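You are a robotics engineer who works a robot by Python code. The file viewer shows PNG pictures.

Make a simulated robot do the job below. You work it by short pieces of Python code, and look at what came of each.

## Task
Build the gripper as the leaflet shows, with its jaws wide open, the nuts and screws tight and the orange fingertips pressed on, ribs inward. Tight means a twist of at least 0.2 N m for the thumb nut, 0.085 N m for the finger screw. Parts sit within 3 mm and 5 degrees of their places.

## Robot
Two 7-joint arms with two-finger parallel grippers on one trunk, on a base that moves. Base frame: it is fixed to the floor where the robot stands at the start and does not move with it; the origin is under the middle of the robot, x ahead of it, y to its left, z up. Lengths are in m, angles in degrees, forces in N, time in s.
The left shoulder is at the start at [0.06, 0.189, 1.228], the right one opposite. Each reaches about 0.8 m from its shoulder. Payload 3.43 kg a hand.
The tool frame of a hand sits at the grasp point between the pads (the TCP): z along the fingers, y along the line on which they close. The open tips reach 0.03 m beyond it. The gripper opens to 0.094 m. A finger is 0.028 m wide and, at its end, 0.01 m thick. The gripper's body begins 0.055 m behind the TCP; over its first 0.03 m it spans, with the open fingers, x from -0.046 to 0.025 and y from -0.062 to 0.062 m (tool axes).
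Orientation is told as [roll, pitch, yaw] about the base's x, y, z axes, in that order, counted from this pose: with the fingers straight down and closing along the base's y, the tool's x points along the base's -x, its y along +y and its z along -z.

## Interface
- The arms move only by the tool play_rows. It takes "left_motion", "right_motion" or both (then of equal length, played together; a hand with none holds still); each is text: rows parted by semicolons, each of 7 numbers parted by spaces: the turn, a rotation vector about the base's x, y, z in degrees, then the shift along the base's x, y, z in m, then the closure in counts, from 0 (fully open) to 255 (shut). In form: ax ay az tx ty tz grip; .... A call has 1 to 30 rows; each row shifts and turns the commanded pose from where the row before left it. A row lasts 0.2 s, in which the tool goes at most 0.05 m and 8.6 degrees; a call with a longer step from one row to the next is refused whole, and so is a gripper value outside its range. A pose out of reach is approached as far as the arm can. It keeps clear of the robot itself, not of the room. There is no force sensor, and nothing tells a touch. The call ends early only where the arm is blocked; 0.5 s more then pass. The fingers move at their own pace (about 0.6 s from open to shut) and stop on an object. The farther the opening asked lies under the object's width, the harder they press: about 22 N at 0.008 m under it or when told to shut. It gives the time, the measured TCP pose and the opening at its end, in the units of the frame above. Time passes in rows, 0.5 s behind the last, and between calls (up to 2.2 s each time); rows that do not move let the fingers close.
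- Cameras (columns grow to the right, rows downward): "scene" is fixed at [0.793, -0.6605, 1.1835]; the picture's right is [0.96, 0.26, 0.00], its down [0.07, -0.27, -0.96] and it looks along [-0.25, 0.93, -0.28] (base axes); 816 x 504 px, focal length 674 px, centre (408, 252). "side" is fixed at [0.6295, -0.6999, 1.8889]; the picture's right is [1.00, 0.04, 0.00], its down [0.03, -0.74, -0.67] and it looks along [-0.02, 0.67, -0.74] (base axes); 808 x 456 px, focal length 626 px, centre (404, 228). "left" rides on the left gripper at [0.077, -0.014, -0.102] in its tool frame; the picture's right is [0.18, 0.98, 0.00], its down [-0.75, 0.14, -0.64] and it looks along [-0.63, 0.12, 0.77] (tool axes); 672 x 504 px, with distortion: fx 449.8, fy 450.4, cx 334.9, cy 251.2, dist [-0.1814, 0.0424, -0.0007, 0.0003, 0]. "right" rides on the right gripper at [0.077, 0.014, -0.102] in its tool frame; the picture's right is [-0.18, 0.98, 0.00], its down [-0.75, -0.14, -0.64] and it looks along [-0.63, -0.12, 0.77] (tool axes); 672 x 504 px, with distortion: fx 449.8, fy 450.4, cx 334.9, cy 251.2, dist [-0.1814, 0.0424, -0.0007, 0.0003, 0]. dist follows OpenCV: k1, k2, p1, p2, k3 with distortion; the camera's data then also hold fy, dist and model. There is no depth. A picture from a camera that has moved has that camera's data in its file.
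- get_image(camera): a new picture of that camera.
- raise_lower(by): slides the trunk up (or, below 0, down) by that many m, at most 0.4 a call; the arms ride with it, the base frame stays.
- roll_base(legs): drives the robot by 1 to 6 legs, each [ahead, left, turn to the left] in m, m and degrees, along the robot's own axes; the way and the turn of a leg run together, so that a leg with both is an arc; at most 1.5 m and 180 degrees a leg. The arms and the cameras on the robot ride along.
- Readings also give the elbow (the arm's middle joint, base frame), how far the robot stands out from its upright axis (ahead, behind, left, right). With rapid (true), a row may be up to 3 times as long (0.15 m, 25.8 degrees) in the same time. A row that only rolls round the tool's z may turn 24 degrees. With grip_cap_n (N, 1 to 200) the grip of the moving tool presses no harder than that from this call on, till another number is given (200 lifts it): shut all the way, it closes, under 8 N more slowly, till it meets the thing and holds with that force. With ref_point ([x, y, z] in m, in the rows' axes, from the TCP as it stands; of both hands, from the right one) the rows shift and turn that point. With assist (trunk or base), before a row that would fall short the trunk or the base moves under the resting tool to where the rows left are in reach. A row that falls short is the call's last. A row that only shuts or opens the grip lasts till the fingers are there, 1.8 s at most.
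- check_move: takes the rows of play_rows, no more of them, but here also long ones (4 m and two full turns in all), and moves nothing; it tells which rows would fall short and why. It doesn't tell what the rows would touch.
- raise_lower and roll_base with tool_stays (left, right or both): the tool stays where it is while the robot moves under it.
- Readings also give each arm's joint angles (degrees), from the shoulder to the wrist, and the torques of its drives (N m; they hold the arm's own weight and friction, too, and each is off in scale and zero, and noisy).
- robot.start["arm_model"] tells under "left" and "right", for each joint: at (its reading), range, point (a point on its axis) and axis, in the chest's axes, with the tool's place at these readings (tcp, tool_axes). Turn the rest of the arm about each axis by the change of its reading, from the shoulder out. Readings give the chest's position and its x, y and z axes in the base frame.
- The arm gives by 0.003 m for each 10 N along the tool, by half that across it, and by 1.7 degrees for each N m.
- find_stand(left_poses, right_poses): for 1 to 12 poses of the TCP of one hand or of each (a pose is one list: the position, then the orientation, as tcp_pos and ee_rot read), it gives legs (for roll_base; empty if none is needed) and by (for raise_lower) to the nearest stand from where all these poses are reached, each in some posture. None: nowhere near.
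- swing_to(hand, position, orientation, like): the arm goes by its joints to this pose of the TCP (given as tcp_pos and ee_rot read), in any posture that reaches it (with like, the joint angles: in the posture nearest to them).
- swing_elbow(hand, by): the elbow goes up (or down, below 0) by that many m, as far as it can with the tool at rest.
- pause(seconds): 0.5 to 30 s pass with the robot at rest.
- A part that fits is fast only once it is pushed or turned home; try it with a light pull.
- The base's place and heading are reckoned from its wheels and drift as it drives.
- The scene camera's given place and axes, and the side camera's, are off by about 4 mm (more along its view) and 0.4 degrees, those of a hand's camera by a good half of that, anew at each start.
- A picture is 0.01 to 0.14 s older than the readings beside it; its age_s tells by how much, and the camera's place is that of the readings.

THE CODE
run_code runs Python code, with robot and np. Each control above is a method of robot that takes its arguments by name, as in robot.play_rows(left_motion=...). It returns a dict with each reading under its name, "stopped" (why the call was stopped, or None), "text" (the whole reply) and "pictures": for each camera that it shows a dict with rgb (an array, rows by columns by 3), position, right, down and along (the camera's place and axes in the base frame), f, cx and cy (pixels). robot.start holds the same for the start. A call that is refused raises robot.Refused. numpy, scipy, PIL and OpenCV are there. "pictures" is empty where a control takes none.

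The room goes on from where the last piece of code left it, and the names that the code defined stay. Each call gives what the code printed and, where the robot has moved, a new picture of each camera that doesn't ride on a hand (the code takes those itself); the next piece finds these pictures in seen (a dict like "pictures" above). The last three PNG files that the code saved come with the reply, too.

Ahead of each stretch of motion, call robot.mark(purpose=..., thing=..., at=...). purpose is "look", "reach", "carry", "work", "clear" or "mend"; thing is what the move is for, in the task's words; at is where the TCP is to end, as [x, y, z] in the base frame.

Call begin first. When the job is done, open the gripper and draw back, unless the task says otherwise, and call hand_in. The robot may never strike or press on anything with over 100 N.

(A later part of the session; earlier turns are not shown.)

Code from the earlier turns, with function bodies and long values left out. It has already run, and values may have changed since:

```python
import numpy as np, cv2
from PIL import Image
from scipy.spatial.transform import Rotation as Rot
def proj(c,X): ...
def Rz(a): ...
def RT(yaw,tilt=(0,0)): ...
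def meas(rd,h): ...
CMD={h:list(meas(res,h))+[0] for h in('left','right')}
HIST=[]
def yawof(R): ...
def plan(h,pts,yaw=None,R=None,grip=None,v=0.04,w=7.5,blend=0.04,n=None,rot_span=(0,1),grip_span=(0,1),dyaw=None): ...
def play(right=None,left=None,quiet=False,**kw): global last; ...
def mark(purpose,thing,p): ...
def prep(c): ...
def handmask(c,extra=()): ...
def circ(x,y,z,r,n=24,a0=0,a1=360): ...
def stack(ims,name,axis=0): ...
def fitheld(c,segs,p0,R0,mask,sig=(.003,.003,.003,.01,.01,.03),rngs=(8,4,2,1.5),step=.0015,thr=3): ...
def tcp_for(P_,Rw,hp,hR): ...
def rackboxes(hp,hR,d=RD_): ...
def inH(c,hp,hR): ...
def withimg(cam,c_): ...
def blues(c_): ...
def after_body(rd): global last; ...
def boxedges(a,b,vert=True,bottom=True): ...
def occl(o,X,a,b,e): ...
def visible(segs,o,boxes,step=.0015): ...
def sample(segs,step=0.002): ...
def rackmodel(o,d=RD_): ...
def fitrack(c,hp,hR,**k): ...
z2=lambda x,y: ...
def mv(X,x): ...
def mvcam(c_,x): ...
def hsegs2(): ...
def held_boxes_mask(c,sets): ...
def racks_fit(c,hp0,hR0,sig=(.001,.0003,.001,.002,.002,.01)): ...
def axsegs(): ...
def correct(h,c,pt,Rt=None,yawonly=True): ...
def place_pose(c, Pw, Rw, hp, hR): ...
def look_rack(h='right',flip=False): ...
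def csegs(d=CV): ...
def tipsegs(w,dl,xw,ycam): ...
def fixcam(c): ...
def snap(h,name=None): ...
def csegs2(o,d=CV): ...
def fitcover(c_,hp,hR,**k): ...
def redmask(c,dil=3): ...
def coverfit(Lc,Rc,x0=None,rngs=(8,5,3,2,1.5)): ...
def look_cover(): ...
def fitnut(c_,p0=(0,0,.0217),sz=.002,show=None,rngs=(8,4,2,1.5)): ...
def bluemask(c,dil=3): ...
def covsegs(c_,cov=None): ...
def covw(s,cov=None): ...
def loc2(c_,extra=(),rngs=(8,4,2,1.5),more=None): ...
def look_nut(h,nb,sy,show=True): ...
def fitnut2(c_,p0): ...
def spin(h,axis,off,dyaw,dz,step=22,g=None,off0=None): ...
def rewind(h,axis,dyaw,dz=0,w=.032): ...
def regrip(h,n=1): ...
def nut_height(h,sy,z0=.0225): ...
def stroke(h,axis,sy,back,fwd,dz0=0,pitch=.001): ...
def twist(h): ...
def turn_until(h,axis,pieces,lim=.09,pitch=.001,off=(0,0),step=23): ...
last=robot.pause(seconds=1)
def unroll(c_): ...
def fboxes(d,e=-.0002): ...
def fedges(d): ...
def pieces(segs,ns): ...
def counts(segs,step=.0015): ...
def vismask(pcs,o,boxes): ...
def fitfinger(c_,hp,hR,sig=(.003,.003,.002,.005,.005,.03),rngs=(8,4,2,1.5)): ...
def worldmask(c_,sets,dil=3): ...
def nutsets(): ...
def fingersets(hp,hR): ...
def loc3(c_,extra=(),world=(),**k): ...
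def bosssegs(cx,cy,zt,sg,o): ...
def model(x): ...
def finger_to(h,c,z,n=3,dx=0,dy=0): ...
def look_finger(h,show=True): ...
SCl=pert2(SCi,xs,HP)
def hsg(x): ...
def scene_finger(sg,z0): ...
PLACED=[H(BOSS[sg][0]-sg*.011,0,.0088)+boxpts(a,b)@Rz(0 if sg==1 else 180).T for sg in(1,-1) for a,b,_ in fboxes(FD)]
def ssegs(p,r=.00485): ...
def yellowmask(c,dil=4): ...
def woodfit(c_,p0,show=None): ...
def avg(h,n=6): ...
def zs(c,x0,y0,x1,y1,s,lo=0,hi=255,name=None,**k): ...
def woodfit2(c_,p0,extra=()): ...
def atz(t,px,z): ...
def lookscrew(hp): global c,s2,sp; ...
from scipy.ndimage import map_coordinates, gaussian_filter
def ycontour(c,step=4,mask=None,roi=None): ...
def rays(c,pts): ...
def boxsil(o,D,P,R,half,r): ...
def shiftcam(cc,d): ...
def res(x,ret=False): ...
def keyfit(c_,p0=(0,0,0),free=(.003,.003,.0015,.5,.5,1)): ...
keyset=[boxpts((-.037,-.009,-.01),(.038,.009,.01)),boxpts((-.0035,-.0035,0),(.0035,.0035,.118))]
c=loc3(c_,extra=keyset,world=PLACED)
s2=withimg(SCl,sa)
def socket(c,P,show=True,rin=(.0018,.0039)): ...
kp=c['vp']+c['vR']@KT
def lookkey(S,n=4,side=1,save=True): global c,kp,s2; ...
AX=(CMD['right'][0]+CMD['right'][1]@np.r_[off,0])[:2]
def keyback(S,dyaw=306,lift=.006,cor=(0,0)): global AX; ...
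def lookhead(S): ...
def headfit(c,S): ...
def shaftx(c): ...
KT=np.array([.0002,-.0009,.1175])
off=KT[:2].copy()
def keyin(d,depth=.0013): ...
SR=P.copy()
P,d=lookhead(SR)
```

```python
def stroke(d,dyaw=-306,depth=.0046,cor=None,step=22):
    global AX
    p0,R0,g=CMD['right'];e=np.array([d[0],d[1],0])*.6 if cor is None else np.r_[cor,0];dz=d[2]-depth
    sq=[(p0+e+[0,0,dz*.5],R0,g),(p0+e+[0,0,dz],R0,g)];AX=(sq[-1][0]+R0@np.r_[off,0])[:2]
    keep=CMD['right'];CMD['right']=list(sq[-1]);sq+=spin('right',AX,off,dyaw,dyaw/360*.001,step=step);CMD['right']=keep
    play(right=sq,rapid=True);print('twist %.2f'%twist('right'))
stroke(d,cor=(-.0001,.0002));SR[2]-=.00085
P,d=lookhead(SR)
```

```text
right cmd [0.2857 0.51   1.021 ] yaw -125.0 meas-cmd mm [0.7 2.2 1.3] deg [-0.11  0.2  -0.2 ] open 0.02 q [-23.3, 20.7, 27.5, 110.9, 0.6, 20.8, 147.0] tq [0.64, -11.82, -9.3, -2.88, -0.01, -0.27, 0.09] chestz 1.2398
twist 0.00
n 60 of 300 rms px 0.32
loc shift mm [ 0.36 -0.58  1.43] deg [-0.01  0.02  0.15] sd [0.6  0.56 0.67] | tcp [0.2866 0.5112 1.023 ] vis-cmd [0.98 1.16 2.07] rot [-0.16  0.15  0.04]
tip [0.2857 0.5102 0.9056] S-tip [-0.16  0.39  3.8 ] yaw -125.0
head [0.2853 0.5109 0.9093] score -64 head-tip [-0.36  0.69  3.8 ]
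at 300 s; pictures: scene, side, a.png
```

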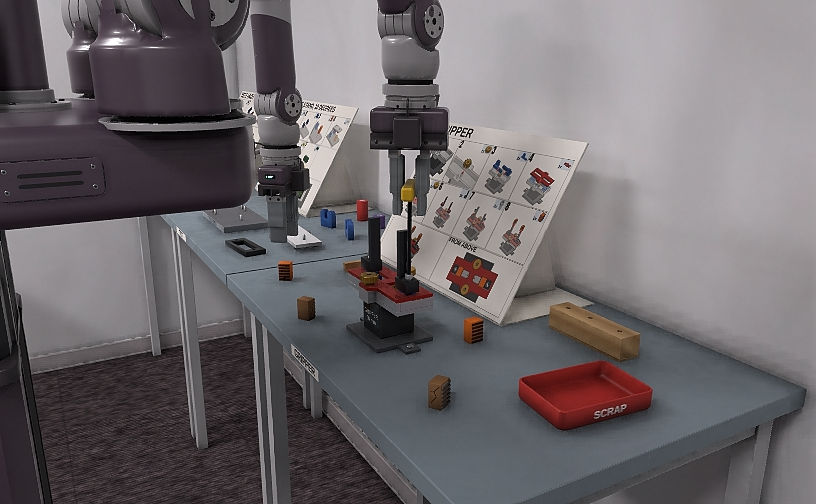

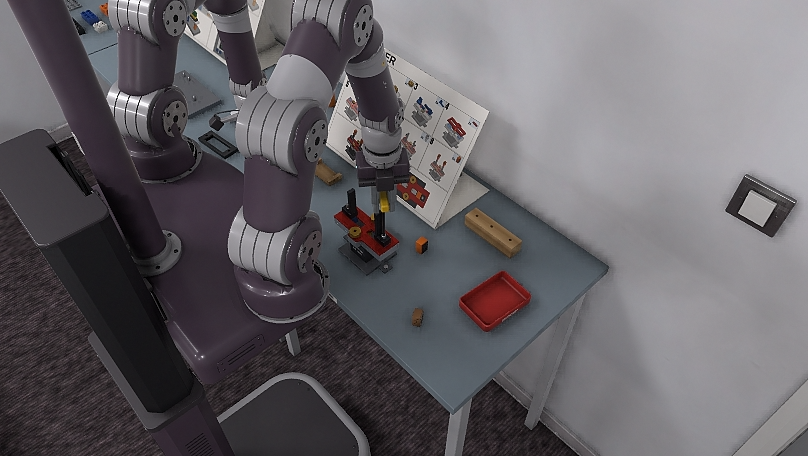

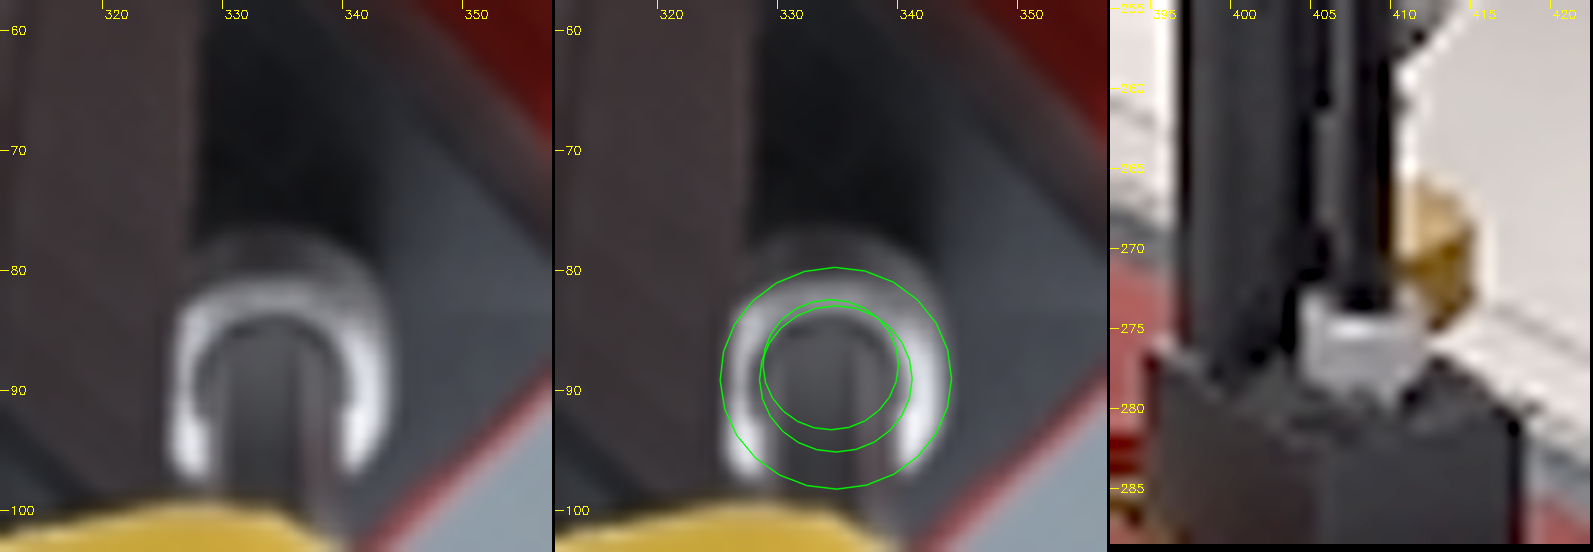

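```python
def reenter(S,dyaw=306,tries=3):
    keyback(S,dyaw=dyaw,lift=.0065)
    P,d=lookhead(S)
    for i in range(tries):
        if np.hypot(d[0],d[1])>.0035: print('too far off');return P,d,False
        if i==0: keyin(d)
        else:
            p0,R0,g=CMD['right'];e=np.array([d[0],d[1],0]);play(right=[(p0+e+[0,0,.0008],R0,g),(p0+e+[0,0,.0005],R0,g),(p0+e+[0,0,-.0003],R0,g)])
        S=np.r_[P[:2],S[2]];P,d=lookhead(S)
        if d[2]>.0008 and np.hypot(d[0],d[1])<.0011 or np.hypot(d[0],d[1])<.0006: return P,d,True
    return P,d,False
P,d,ok=reenter(SR);SR=P.copy()
if ok:
    stroke(d);SR[2]-=.00085
    P,d=lookhead(SR)
```

```text
right cmd [0.2859 0.5092 1.0275] yaw -179.0 meas-cmd mm [-1.   1.   0.2] deg [ 0.  -0.2 -0.2] open 0.02 q [-23.6, 18.9, 28.5, 110.8, -0.5, 21.7, -157.5] tq [0.58, -12.24, -10.09, -2.96, -0.12, 0.02, 0.11] chestz 1.2399
n 148 of 300 rms px 0.27
loc shift mm [-0.13  0.5   1.08] deg [-0.04 -0.03 -0.09] sd [0.52 0.56 0.55] | tcp [0.2867 0.5102 1.029 ] vis-cmd [0.81 0.96 1.5 ] rot [-0.08 -0.24 -0.3 ]
tip [0.2863 0.5102 0.9115] S-tip [-0.78  0.42 -2.13] yaw -179.3
head [0.2851 0.5109 0.9093] score -94 head-tip [-1.18  0.72 -2.13]
right cmd [0.2847 0.5099 1.0241] yaw -179.0 meas-cmd mm [-1.2  1.4  0.2] deg [-0.1 -0.3 -0.2] open 0.02 q [-24.0, 19.6, 28.7, 110.3, -0.7, 21.4, -156.9] tq [-0.18, -13.46, -9.68, -2.52, -0.09, -0.1, 0.13] chestz 1.2399
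n 150 of 300 rms px 0.29
loc shift mm [0.2  0.44 0.78] deg [-0.06 -0.04 -0.02] sd [0.51 0.55 0.53] | tcp [0.2846 0.5106 1.0249] vis-cmd [-0.08  0.65  0.89] rot [-0.16 -0.33 -0.31]
tip [0.2844 0.5104 0.9074] S-tip [0.71 0.47 1.91] yaw -179.3
head [0.2845 0.5102 0.9093] score -109 head-tip [ 0.11 -0.23  1.91]
right cmd [0.2845 0.5106 1.0205] yaw -125.0 meas-cmd mm [-0.8  0.6  1.2] deg [-0.11  0.2   0.2 ] open 0.02 q [-23.5, 20.4, 29.8, 109.5, 0.6, 20.4, 147.1] tq [1.07, -11.43, -9.44, -2.67, -0.14, -0.06, 0.14] chestz 1.2439
twist 0.05
n 59 of 300 rms px 0.27
loc shift mm [-0.65 -0.11  1.45] deg [-0.01  0.04  0.11] sd [0.59 0.56 0.65] | tcp [0.2854 0.511  1.0225] vis-cmd [0.87 0.4  2.01] rot [-0.19  0.04  0.21]
tip [0.2847 0.51   0.905 ] S-tip [-0.15  0.24  3.47] yaw -124.8
head [0.2844 0.5105 0.9085] score -70 head-tip [-0.25  0.54  3.47]
at 308 s; pictures: scene, side, a.png
```

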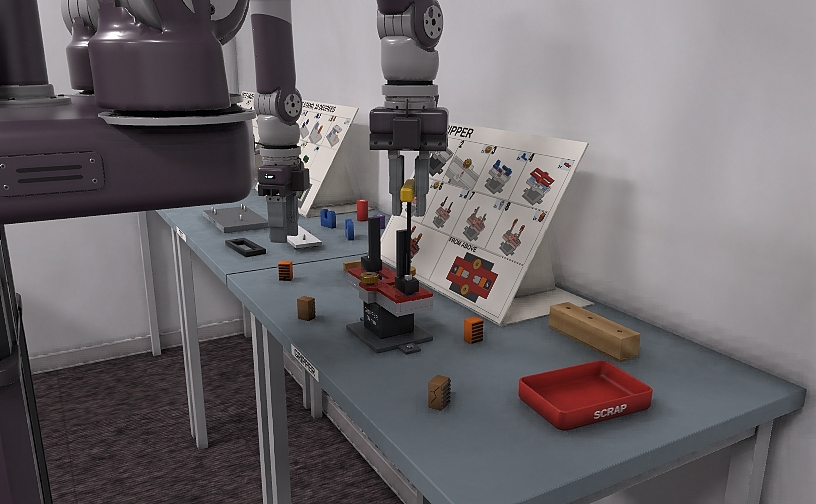

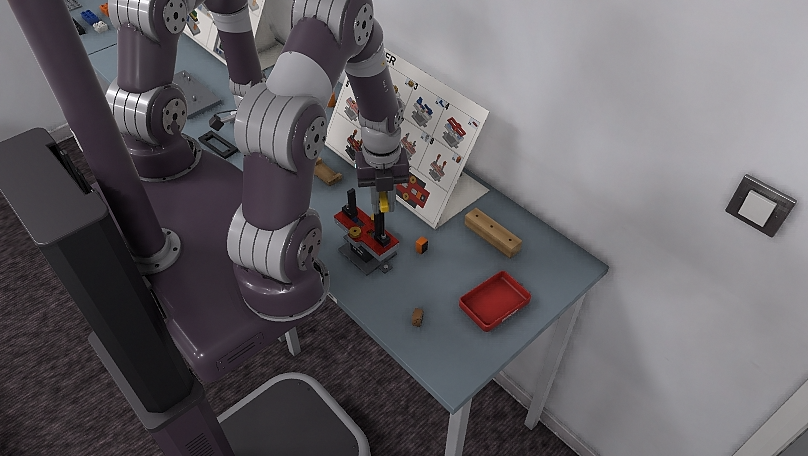

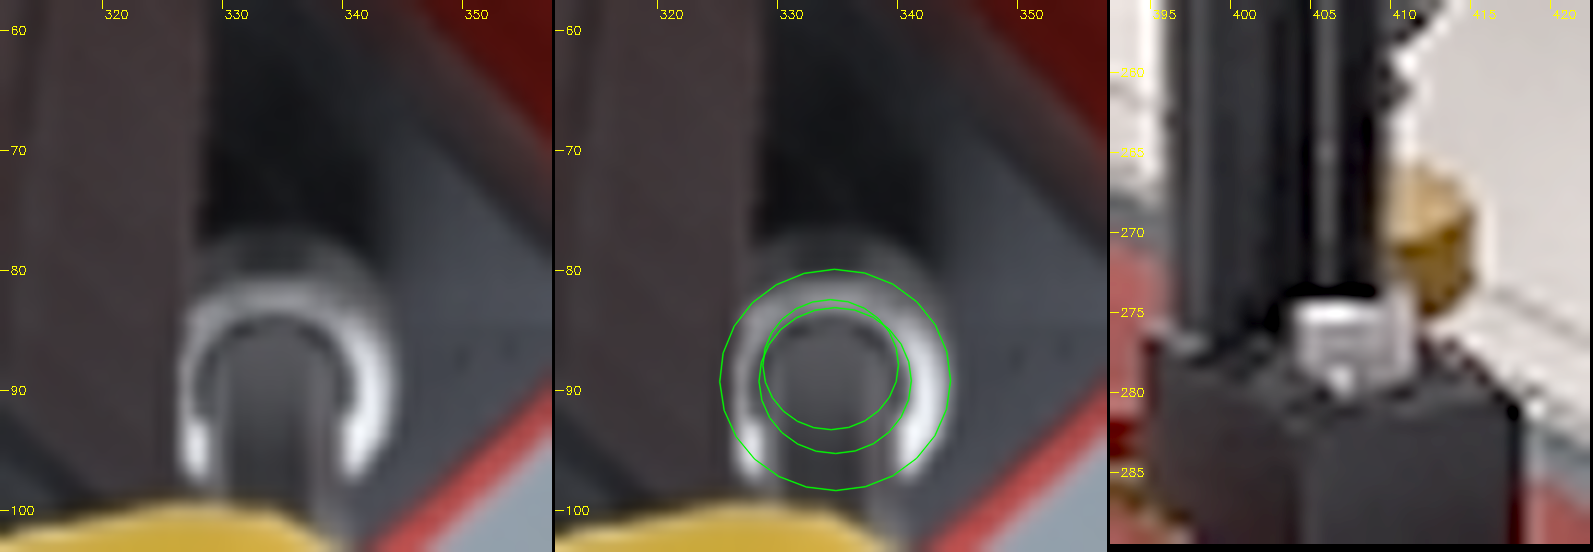

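```python
for i,(rd,cm) in enumerate(HIST):
    for h in('right','left'):
        p=cm[h][0]
        if abs(p[0]-.2255)<.012 and .9<p[2]<.935 and abs(abs(p[1]-.511)-.03)<.006 and (i==0 or not np.allclose(HIST[i-1][1][h][1],cm[h][1])):
            print(i,h,'yaw %.0f'%yawof(cm[h][1]),'j7 %.1f'%rd[h+'_joint angles'][6] if h+'_joint angles' in rd else '',rd[h+'_joint torques'][6],rd[h+'_opening'])
S_=P.copy();segs=[circ(S_[0],S_[1],S_[2],.005),circ(S_[0],S_[1],S_[2]-.006,.005),circ(S_[0],S_[1],.9015,.005)]
stack([zs(s2,395,265,420,290,24,0,200,gamma=.7,grid=5),zs(s2,395,265,420,290,24,0,200,gamma=.7,segs=segs)],'a.png',1)
```

```text
46 right yaw 37 j7 -0.9 0.12 0.0238
47 right yaw -131 j7 162.4 0.1 0.0238
48 right yaw -163 j7 -159.5 0.09 0.0319
50 right yaw -131 j7 162.5 0.1 0.0239
51 right yaw -169 j7 -153.8 0.1 0.0321
53 right yaw -125 j7 159.4 0.12 0.0239
54 right yaw -169 j7 -157.3 0.04 0.0322
56 right yaw -125 j7 157.0 0.1 0.0238
57 right yaw -169 j7 -154.0 0.04 0.0316
59 right yaw 31 j7 4.5 0.18 0.0244
60 right yaw -47 j7 77.9 0.22 0.0244
62 right yaw -57 j7 88.6 0.43 0.0241
68 left yaw 170 j7 -159.6 -0.02 0.0238
69 left yaw 128 j7 158.1 0.0 0.0317
71 left yaw 170 j7 -160.3 -0.03 0.0244
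72 left yaw 128 j7 158.2 -0.08 0.0323
74 left yaw 170 j7 -161.0 -0.04 0.0237
75 left yaw 128 j7 157.8 -0.06 0.0317
77 left yaw -112 j7 -81.7 -0.05 0.0244
78 left yaw 170 j7 -159.9 -0.02 0.0244
79 left yaw 100 j7 130.2 -0.04 0.0323
81 left yaw -10 j7 20.0 -0.06 0.0239
82 left yaw -45 j7 -15.0 0.02 0.0237
83 left yaw -80 j7 -48.6 -0.14 0.0237
85 left yaw -88 j7 -57.3 -0.16 0.0233
86 left yaw -94 j7 -63.7 -0.13 0.0233
87 left yaw -100 j7 -69.3 -0.2 0.0233
88 left yaw -106 j7 -74.7 -0.23 0.0233
89 left yaw -112 j7 -80.1 -0.24 0.0233
90 left yaw -130 j7 -98.5 -0.26 0.0235
91 left yaw -140 j7 -109.4 -0.26 0.0235
92 left yaw -150 j7 -119.0 -0.26 0.0235
93 left yaw -170 j7 -139.7 -0.06 0.0239
94 left yaw -180 j7 -150.0 -0.22 0.0236
95 left yaw 175 j7 -155.1 -0.23 0.0236
at 308 s; pictures: a.png
```

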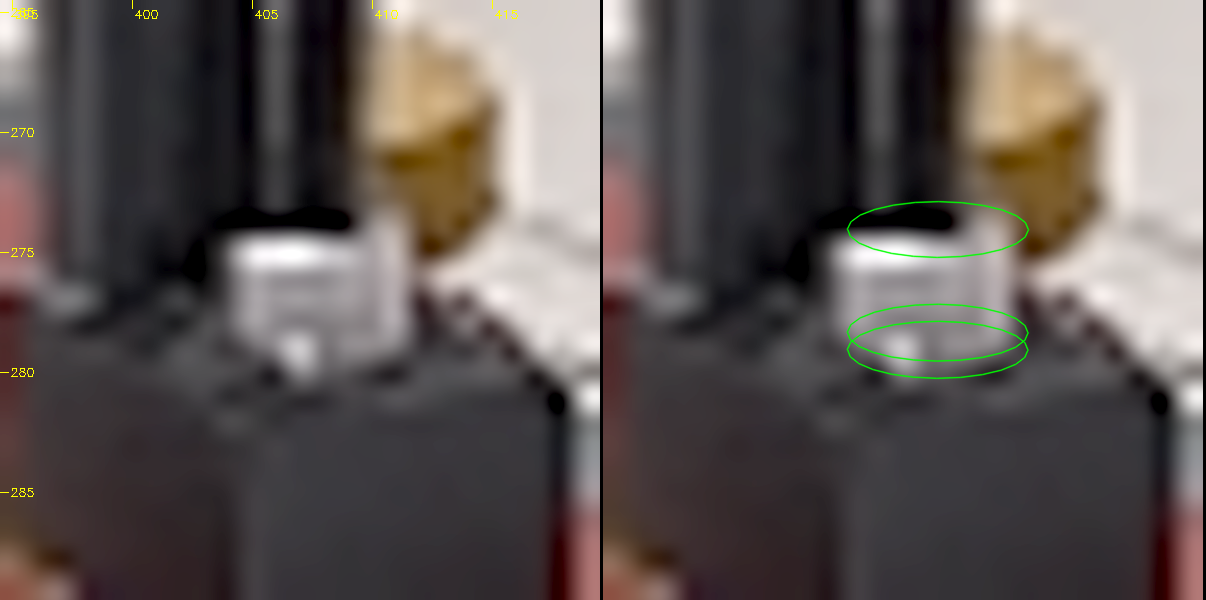

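```python
SR=P.copy();SR[1]-=.0003
P,d,ok=reenter(SR);SR=P.copy()
def more(a,step=22,cor=(0,0)):
    global AX
    AX=AX+np.array(cor)
    play(right=spin('right',AX,off,-a,-a/360*.001,step=step),rapid=True,quiet=True);p,R=meas(last,'right')
    print('yaw %.0f twist %.2f lag %.2f open %.4f'%(yawof(CMD['right'][1]),twist('right'),np.degrees(Rot.from_matrix(R@CMD['right'][1].T).as_rotvec()[2]),last['right_opening']),last['right_joint torques'])
    return twist('right')
if ok:
    stroke(d,dyaw=-150);SR[2]-=.0004;tw=twist('right');done=150
    while tw<.07 and done<300:
        tw=more(52);done+=52;SR[2]-=.00014
    P,d=lookhead(SR)
```

```text
right cmd [0.2848 0.5098 1.027 ] yaw -179.0 meas-cmd mm [0.2 2.  0.3] deg [ 0.  -0.1 -0.2] open 0.02 q [-23.7, 19.4, 29.7, 109.6, -0.5, 21.3, -157.4] tq [-0.26, -13.48, -9.83, -2.42, 0.01, -0.07, 0.11] chestz 1.2439
n 150 of 300 rms px 0.28
loc shift mm [1.67 0.67 1.14] deg [-0.05 -0.09 -0.03] sd [0.52 0.56 0.53] | tcp [0.2859 0.5111 1.0278] vis-cmd [1.12 1.34 0.77] rot [-0.12 -0.29 -0.27]
tip [0.2856 0.5111 0.9103] S-tip [-1.18 -0.87 -1.78] yaw -179.3
head [0.2841 0.5101 0.9085] score -95 head-tip [-1.48 -0.97 -1.78]
right cmd [0.2833 0.5088 1.0239] yaw -179.0 meas-cmd mm [-1.1  2.1 -0.8] deg [-0.09 -0.3   0.2 ] open 0.02 q [-24.1, 19.8, 30.0, 109.4, -0.7, 20.8, -157.3] tq [0.97, -12.39, -9.83, -2.73, -0.04, -0.08, 0.1] chestz 1.2439
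n 152 of 300 rms px 0.31
loc shift mm [ 1.17 -0.62  0.87] deg [-0.1  -0.09  0.01] sd [0.51 0.55 0.52] | tcp [0.284  0.5097 1.0238] vis-cmd [ 0.69  0.89 -0.09] rot [-0.11 -0.34  0.13]
tip [0.2838 0.5096 0.9063] S-tip [0.34 0.45 2.16] yaw -178.9
head [0.2838 0.5095 0.9085] score -114 head-tip [ 0.04 -0.15  2.16]
right cmd [0.2815 0.5086 1.0211] yaw 31.0 meas-cmd mm [0.9 3.6 0.1] deg [-0.26 -0.15 -0.  ] open 0.02 q [-24.3, 20.0, 30.7, 108.5, -0.4, 21.0, -7.2] tq [-0.47, -11.32, -8.92, -2.01, -0.01, 0.17, 0.11] chestz 1.2439
twist 0.02
yaw -21 twist -0.03 lag -0.00 open 0.0200 [0.16, -11.23, -8.04, -1.84, 0.12, -0.12, 0.06]
yaw -73 twist 0.05 lag 0.10 open 0.0200 [0.18, -12.37, -8.83, -2.26, 0.05, -0.13, 0.14]
yaw -125 twist -0.02 lag -0.10 open 0.0200 [0.79, -12.83, -9.29, -2.45, -0.02, -0.3, 0.07]
n 62 of 300 rms px 0.29
loc shift mm [ 0.07 -0.46  1.59] deg [0.   0.04 0.17] sd [0.59 0.55 0.65] | tcp [0.2835 0.511  1.0218] vis-cmd [0.45 1.42 1.17] rot [-0.12  0.03 -0.03]
tip [0.2828 0.5101 0.9043] S-tip [ 0.99 -0.59  3.36] yaw -125.0
head [0.2826 0.5103 0.9077] score -54 head-tip [-0.21  0.21  3.36]
at 319 s; pictures: scene, side, a.png
```

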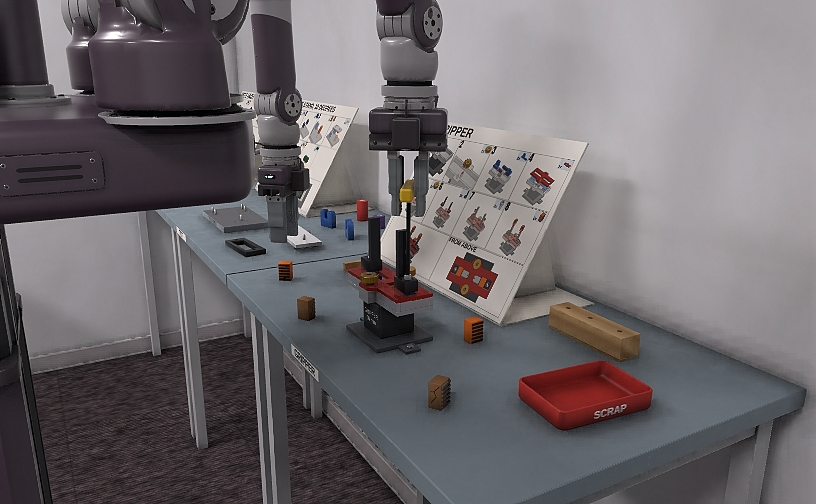

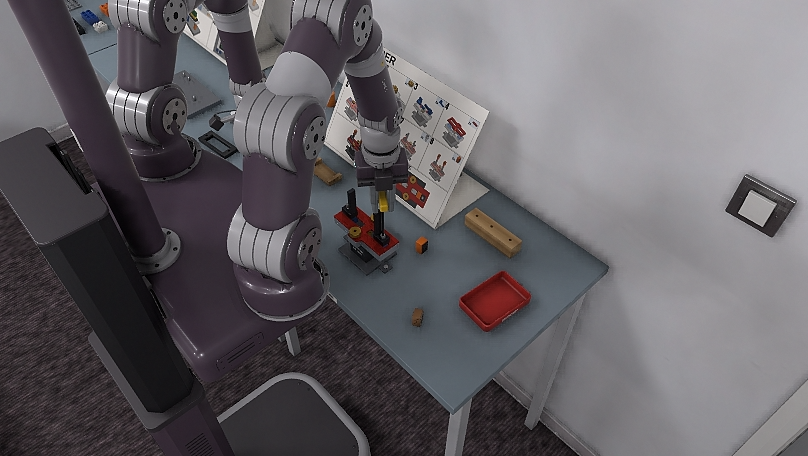

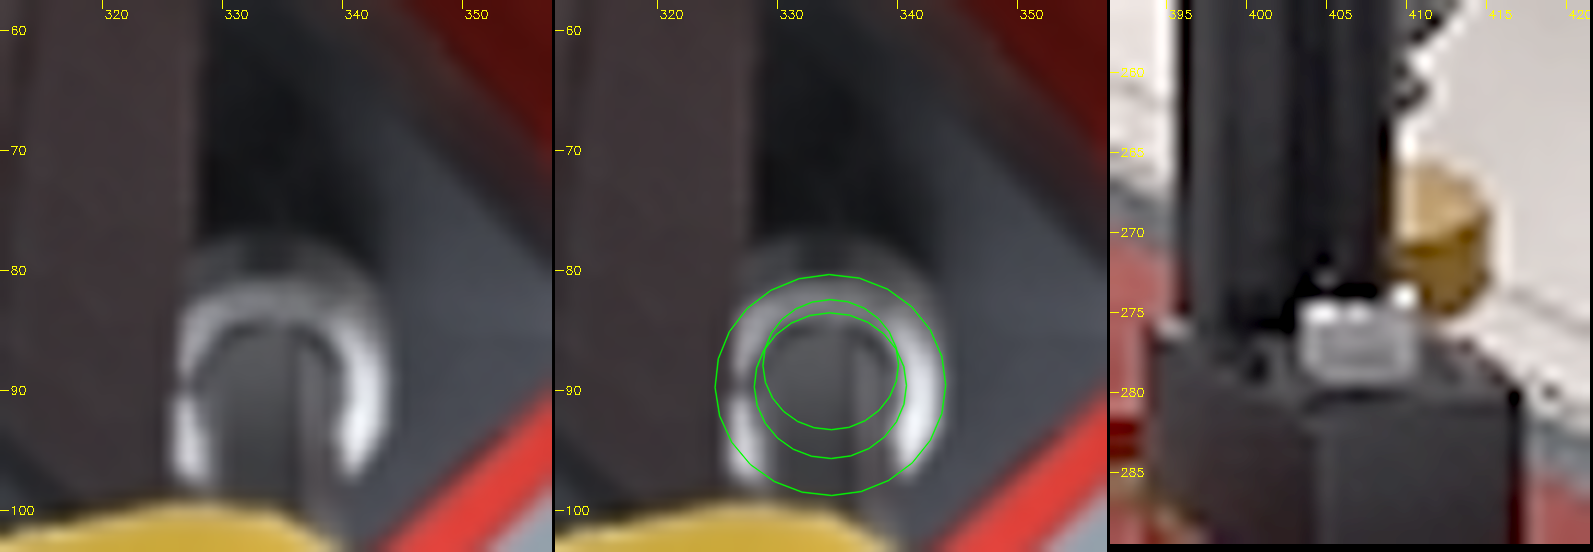

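```python
SR=P.copy();SR[1]-=.0003
P,d,ok=reenter(SR);SR=P.copy()
if ok:
    stroke(d,dyaw=-40,depth=.0048);tw=twist('right');done=40;k=0
    while tw<.07 and done<290:
        tw=more(38,step=19,cor=((.2860-SR[0])/2 if k<2 else 0,0));done+=38;k+=1;SR[2]-=.0001
    if k: SR[0]+=(.2857-SR[0])*min(k,2)/2
    P,d=lookhead(SR)
```

```text
right cmd [0.2833 0.5087 1.0271] yaw -179.0 meas-cmd mm [-0.6  1.7  1.4] deg [ 0.1  0.  -0.1] open 0.02 q [-24.0, 18.5, 30.9, 109.0, -0.1, 21.5, -157.7] tq [0.89, -12.22, -10.2, -3.03, -0.11, 0.01, 0.13] chestz 1.2439
n 151 of 300 rms px 0.29
loc shift mm [ 0.65 -0.06  1.01] deg [-0.07 -0.05 -0.04] sd [0.52 0.56 0.52] | tcp [0.2835 0.5096 1.0283] vis-cmd [0.17 0.9  1.15] rot [-0.06 -0.09 -0.05]
tip [0.2828 0.5097 0.9108] S-tip [-0.17  0.32 -3.12] yaw -179.0
head [0.2824 0.5101 0.9077] score -99 head-tip [-0.37  0.42 -3.12]
right cmd [0.2829 0.5091 1.0227] yaw -179.0 meas-cmd mm [-1.7  1.   0.3] deg [ 0.01 -0.4  -0.  ] open 0.02 q [-24.3, 19.4, 31.3, 108.5, -0.4, 20.9, -157.0] tq [0.07, -12.87, -10.01, -2.86, -0.04, -0.15, 0.14] chestz 1.2439
n 155 of 300 rms px 0.30
loc shift mm [-0.55  0.5   0.39] deg [-0.06 -0.06 -0.11] sd [0.5  0.54 0.51] | tcp [0.2826 0.51   1.0229] vis-cmd [-0.33  0.84  0.22] rot [-0.13 -0.25 -0.22]
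tip [0.2822 0.5099 0.9054] S-tip [0.19 0.2  2.24] yaw -179.2
head [0.2823 0.5098 0.9077] score -120 head-tip [ 0.09 -0.1   2.24]
right cmd [0.2827 0.5085 1.0201] yaw 141.0 meas-cmd mm [-1.6  2.3  0.2] deg [-0.03 -0.36 -0.2 ] open 0.02 q [-24.4, 19.5, 31.6, 108.2, -0.6, 20.8, -116.7] tq [0.24, -12.21, -8.8, -2.03, 0.06, -0.1, 0.07] chestz 1.2439
twist -0.02
yaw 103 twist 0.01 lag 0.10 open 0.0200 [1.33, -10.06, -8.11, -1.93, -0.09, 0.07, 0.1]
yaw 65 twist 0.04 lag -0.50 open 0.0200 [1.05, -10.01, -7.96, -1.74, -0.12, 0.16, 0.13]
yaw 27 twist 0.01 lag 0.20 open 0.0200 [1.06, -11.01, -7.64, -1.41, -0.18, -0.05, 0.1]
yaw -11 twist 0.00 lag -0.10 open 0.0200 [0.16, -11.47, -9.29, -2.6, -0.16, 0.0, 0.09]
yaw -49 twist 0.00 lag 0.20 open 0.0200 [1.03, -12.58, -9.06, -2.35, -0.02, -0.24, 0.09]
yaw -87 twist 0.02 lag 0.20 open 0.0200 [1.17, -12.35, -9.3, -2.68, -0.05, -0.19, 0.11]
yaw -125 twist 0.09 lag 0.20 open 0.0200 [0.64, -12.46, -9.61, -3.02, -0.12, -0.42, 0.18]
n 62 of 300 rms px 0.34
loc shift mm [-0.36 -0.77  1.74] deg [-0.    0.04  0.09] sd [0.59 0.55 0.67] | tcp [0.286  0.5111 1.0211] vis-cmd [-0.45  1.24  1.75] rot [-0.11  0.01  0.15]
tip [0.2853 0.5103 0.9036] S-tip [ 0.39 -0.47  3.41] yaw -124.9
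head [0.2851 0.5108 0.907 ] score -68 head-tip [-0.21  0.53  3.41]
at 332 s; pictures: scene, side, a.png
```

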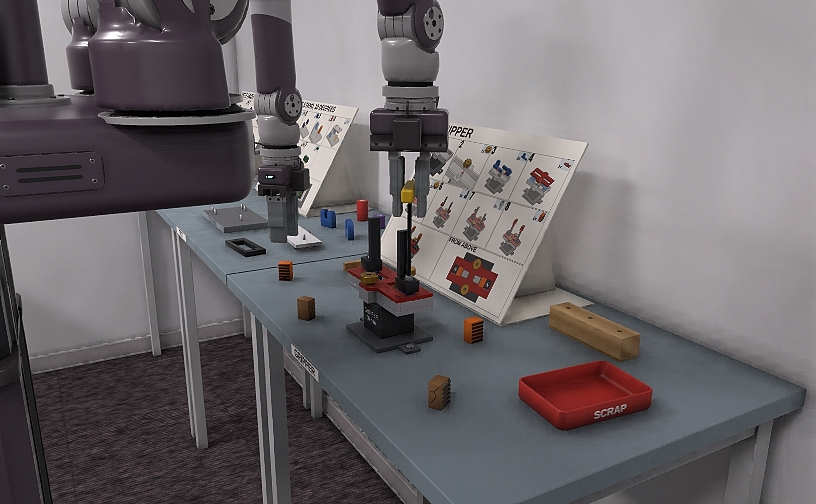

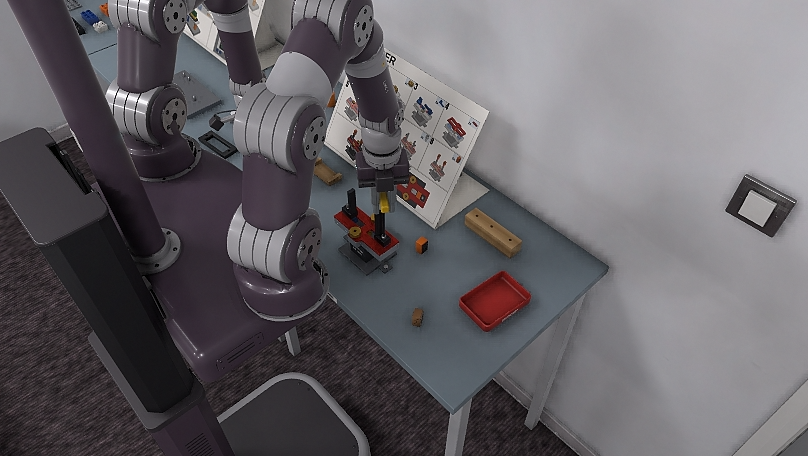

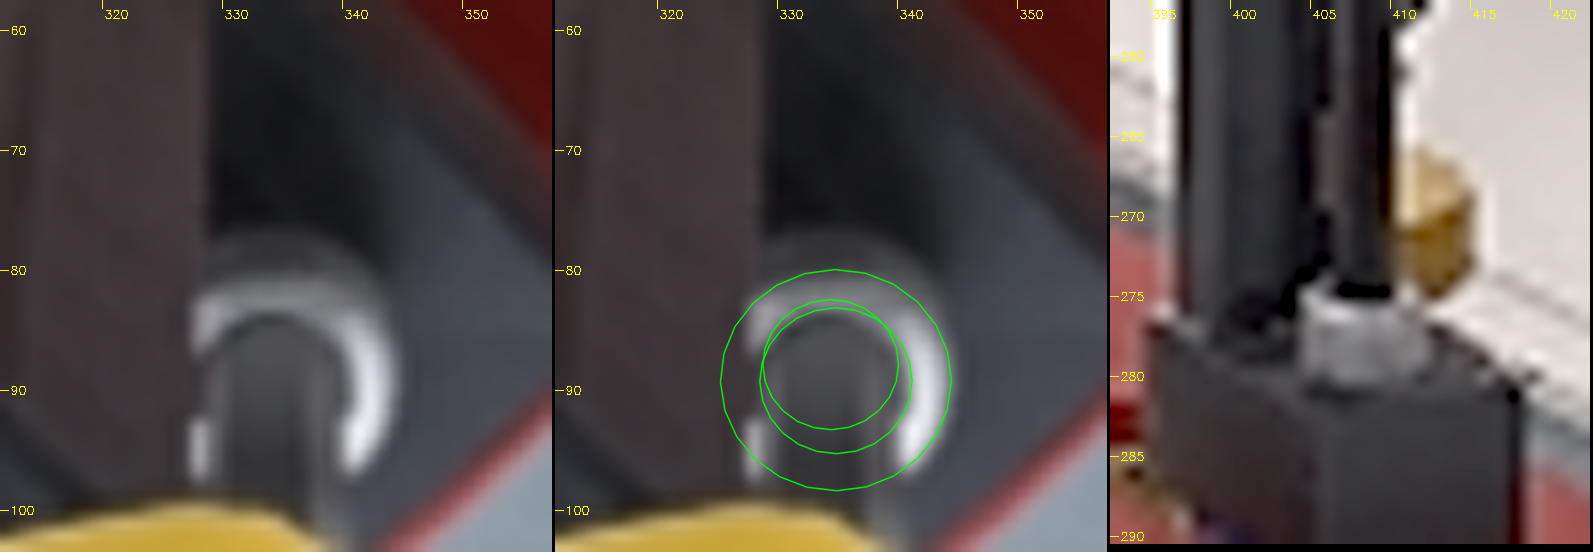

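```python
for a in(10,9):
    tw=more(a,step=5)
    if tw>.17: break
print(last['right_joint angles'] if 'right_joint angles' in last else last.keys())
```

```text
yaw -135 twist 0.10 lag 0.30 open 0.0200 [1.14, -12.27, -9.63, -2.69, 0.02, -0.24, 0.19]
yaw -144 twist 0.15 lag -0.00 open 0.0200 [0.88, -12.23, -10.03, -3.27, -0.09, -0.34, 0.24]
[-23.2, 19.8, 31.2, 108.3, 0.6, 20.7, 165.8]
at 334 s; pictures: scene, side
```

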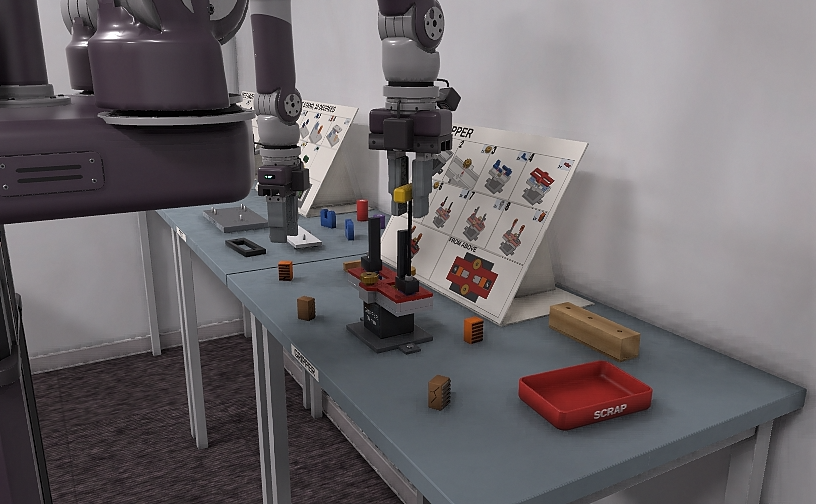

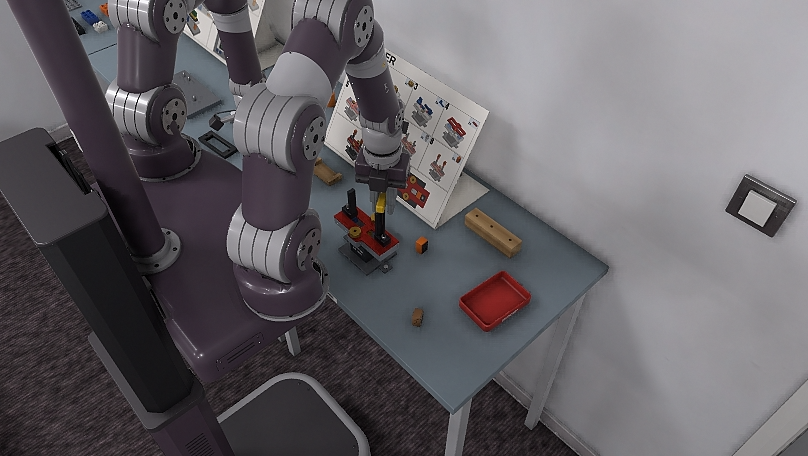

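```python
tw=more(4,step=4)
print(last['right_joint angles'])
r=[robot.get_image(camera='right') for i in range(6)]
print([x.get('right_joint torques',[None]*7)[6] for x in r])
fr=[rd['right_joint torques'][6] for rd,cm in HIST[-45:-4]];print(np.mean(fr),np.std(fr),fr)
```

```text
yaw -148 twist 0.15 lag 0.20 open 0.0200 [0.79, -11.85, -9.98, -3.32, -0.08, -0.3, 0.24]
[-23.3, 19.7, 31.3, 108.5, 0.1, 20.4, 170.2]
[None, None, None, None, None, None]
0.10634146341463416 0.025543468217728873 [0.14, 0.13, 0.1, 0.09, 0.11, 0.08, 0.13, 0.12, 0.13, 0.08, 0.07, 0.12, 0.09, 0.05, 0.12, 0.15, 0.13, 0.1, 0.05, 0.12, 0.11, 0.12, 0.09, 0.11, 0.13, 0.14, 0.11, 0.1, 0.11, 0.06, 0.14, 0.07, 0.13, 0.14, 0.07, 0.1, 0.13, 0.1, 0.09, 0.09, 0.11]
at 335 s; pictures: scene, side
```

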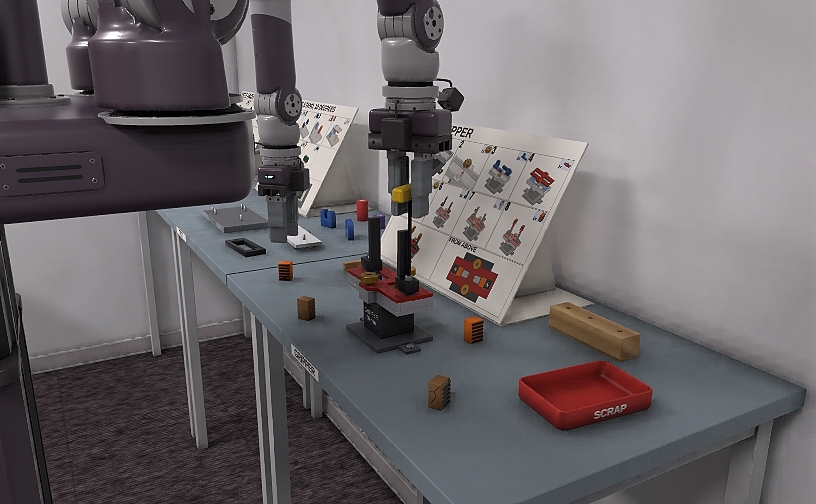

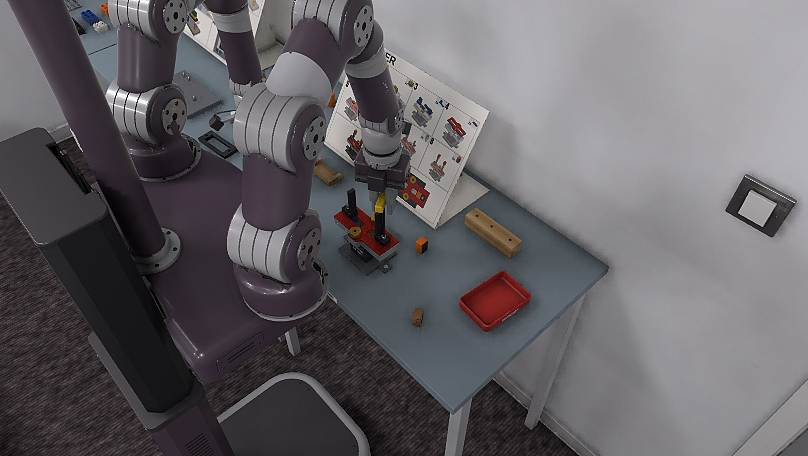

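```python
p0,R0,g=CMD['right']
c_=avg('right',2);c=loc3(c_,extra=keyset,world=PLACED);dv=c['vp']-p0
SL=np.array([.1660,.5112,.9112])
hov=SL+[0,0,.1175+.014]-RT(210)@[.004+KT[0],KT[1],0]-[dv[0],dv[1],.001]
mark('carry','hex key',hov)
sq=[(p0+[0,0,.001],Rz(5)@R0,g),(p0+[0,0,.004],Rz(6)@R0,g),(p0+[0,0,.010],Rz(6)@R0,g)]
keep=CMD['right'];CMD['right']=list(sq[-1]);p1=sq[-1][0]
sq+=plan('right',[p1+[.003,.026,.016],[hov[0]-.002,p1[1]+.027,hov[2]+.003],hov],dyaw=210-yawof(sq[-1][1]),w=23.5,blend=.018);CMD['right']=keep
print(len(sq),hov)
play(right=sq,rapid=True)
c_=avg('right',6);c=loc3(c_,extra=keyset,world=PLACED);c['rgbf']=c_['rgbf'];kp=c['vp']+c['vR']@KT
sa=avg('scene',6);s2=withimg(SCl,sa);s2['rgbf']=sa['rgbf']
P,sc=headfit(c,SL);print(P,sc,(P-kp)*1e3)
P_,ang,im=socket(c,P)
stack([zs(c,305,45,365,105,9,0,255,grid=10,segs=[circ(*P,.0047)]),im[:,:502],zs(s2,350,235,430,295,9,0,230,grid=5,gamma=.7)],'a.png',1)
Image.fromarray(c_['rgb']).save('b.png')
```

```text
n 103 of 300 rms px 0.38
loc shift mm [-0.03  0.21  0.93] deg [0.   0.06 0.09] sd [0.55 0.53 0.62] | tcp [0.2868 0.5113 1.0208] vis-cmd [0.14 1.71 1.51] rot [-0.08 -0.01  0.23]
24 [0.1687 0.5063 1.0417]
right cmd [0.1687 0.5063 1.0417] yaw -150.0 meas-cmd mm [-0.9  2.2 -0.3] deg [0.04 0.14 0.2 ] open 0.02 q [-40.0, 24.8, 26.9, 96.7, 0.2, 31.3, -171.2] tq [-0.05, -15.46, -10.86, -3.43, -0.11, -0.1, 0.14] chestz 1.2432
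n 139 of 300 rms px 0.24
loc shift mm [-0.74 -0.13  1.23] deg [-0.04 -0.03 -0.19] sd [0.57 0.61 0.57] | tcp [0.1678 0.509  1.0421] vis-cmd [-0.9   2.7   0.38] rot [-0.03  0.06  0.1 ]
[0.1671 0.5112 0.9112] -97.14148802510736 [  0.275    2.5467 -13.3765]
socket r 3.10 centre off [-0.05  0.29] hex amp 0.07 corner at 48.9 deg from +u (mod 60)
at 340 s; pictures: scene, side, a.png, b.png
```

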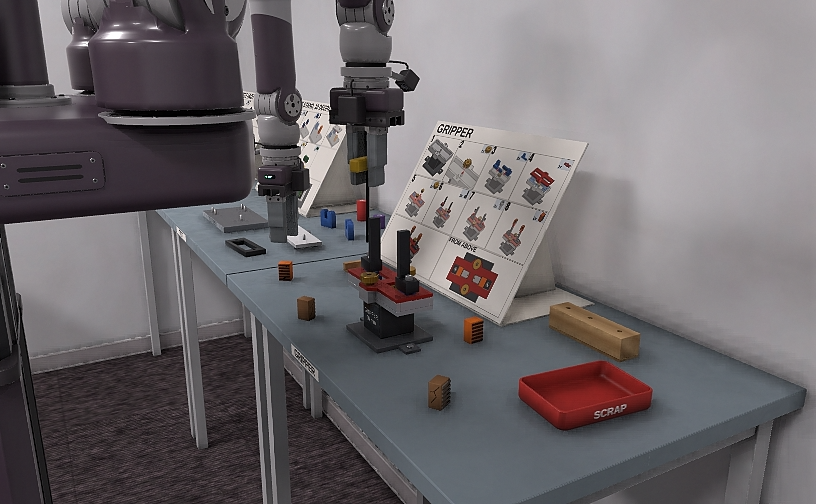

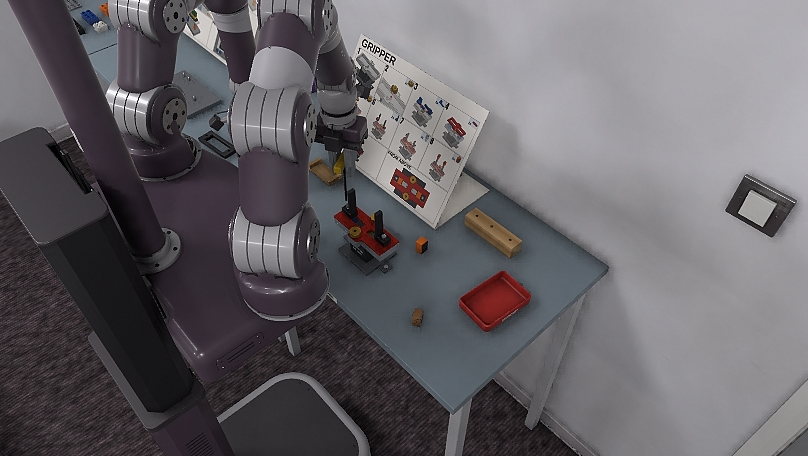

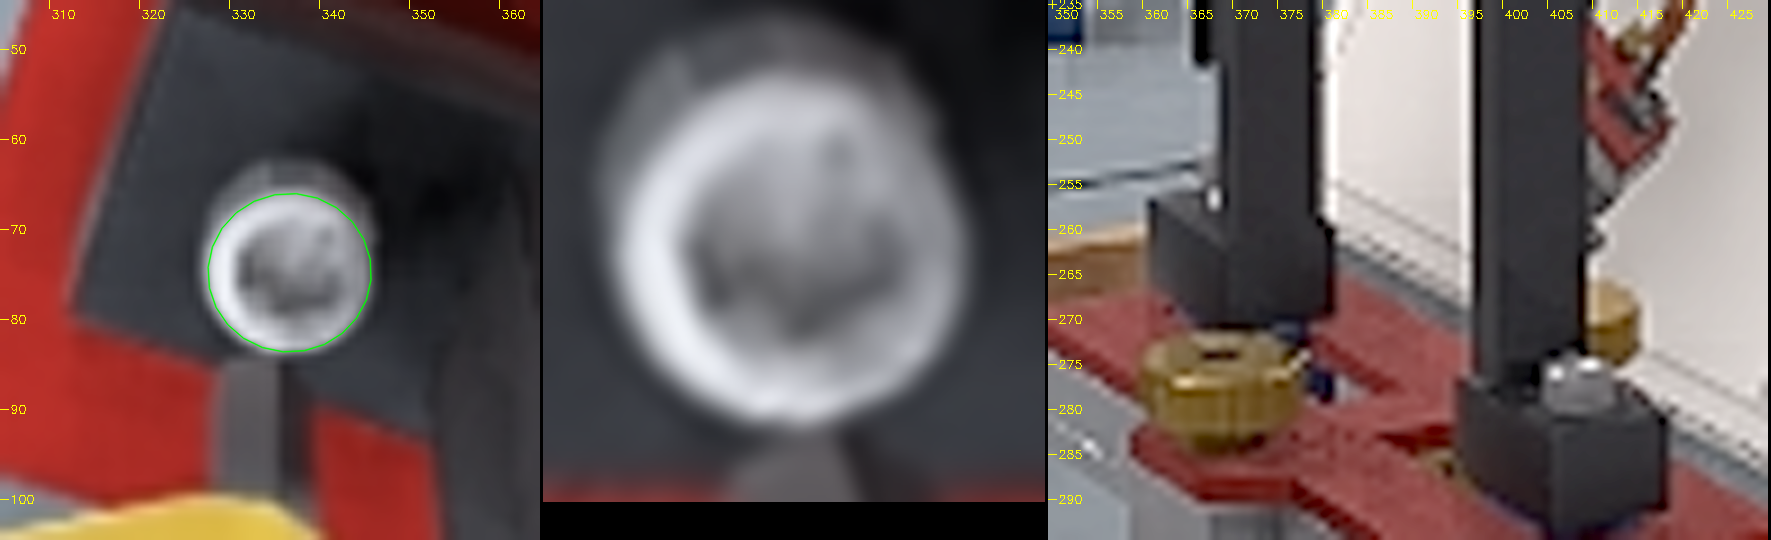

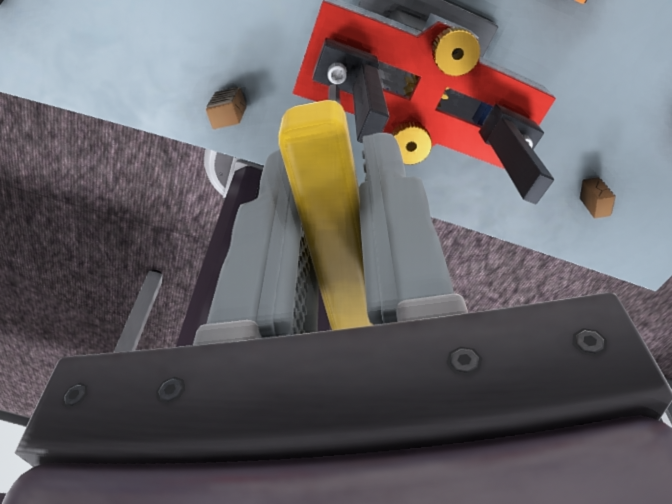

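```python
KT=np.array([-.0002,-.0013,.1175]);off=KT[:2].copy();kp=c['vp']+c['vR']@KT
SL=np.array([.1669,.5112,.9112]);d=SL+[0,0,.002]-kp;p0=CMD['right'][0].copy()
mark('reach','left finger screw with the hex key',p0+d)
play(right=plan('right',[p0+d*[.8,.8,.4],p0+d],n=4))
def enter(S,tries=3):
    P,d=lookhead(S)
    for i in range(tries):
        if np.hypot(d[0],d[1])>.0035: print('too far off');return P,d,False
        if i==0: keyin(d)
        else:
            p0,R0,g=CMD['right'];e=np.array([d[0],d[1],0]);play(right=[(p0+e+[0,0,.0008],R0,g),(p0+e+[0,0,.0005],R0,g),(p0+e+[0,0,-.0003],R0,g)])
        S=np.r_[P[:2],S[2]];P,d=lookhead(S)
        if d[2]>.0008 and np.hypot(d[0],d[1])<.0011 or np.hypot(d[0],d[1])<.0006: return P,d,True
    return P,d,False
mark('work','left finger screw with the hex key',p0+d-[0,0,.006])
P,d,ok=enter(SL);print(ok)
```

```text
right cmd [0.169  0.5094 1.0303] yaw -150.0 meas-cmd mm [-1.7  3.5  0.7] deg [0.04 0.14 0.1 ] open 0.02 q [-39.6, 26.6, 27.3, 95.6, 0.2, 30.1, -171.5] tq [0.2, -15.79, -10.83, -3.24, -0.07, -0.07, 0.12] chestz 1.2432
n 136 of 300 rms px 0.24
loc shift mm [-1.56  0.35  0.37] deg [-0.03  0.03 -0.14] sd [0.54 0.57 0.58] | tcp [0.1679 0.5131 1.0309] vis-cmd [-1.09  3.67  0.62] rot [ 0.05  0.07 -0.02]
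tip [0.1667 0.5124 0.9134] S-tip [ 0.19 -1.15 -2.24] yaw -150.0
head [0.1668 0.5113 0.9112] score -94 head-tip [ 0.09 -1.05 -2.24]
right cmd [0.1691 0.5083 1.0268] yaw -150.0 meas-cmd mm [-0.5  2.4 -1.1] deg [0.04 0.14 0.1 ] open 0.02 q [-39.8, 26.8, 27.8, 95.9, 0.1, 29.2, -171.2] tq [0.41, -15.71, -10.75, -3.02, 0.01, -0.02, 0.07] chestz 1.2432
n 137 of 300 rms px 0.25
loc shift mm [0.09 0.76 1.22] deg [-0.05 -0.02 -0.11] sd [0.52 0.55 0.57] | tcp [0.1686 0.5109 1.0265] vis-cmd [-0.43  2.59 -0.28] rot [ 0.01  0.07 -0.02]
tip [0.1674 0.5101 0.909 ] S-tip [-0.64  1.18  2.19] yaw -150.0
head [0.1668 0.5106 0.9112] score -112 head-tip [-0.64  0.48  2.19]
True
at 342 s; pictures: scene, side, a.png
```

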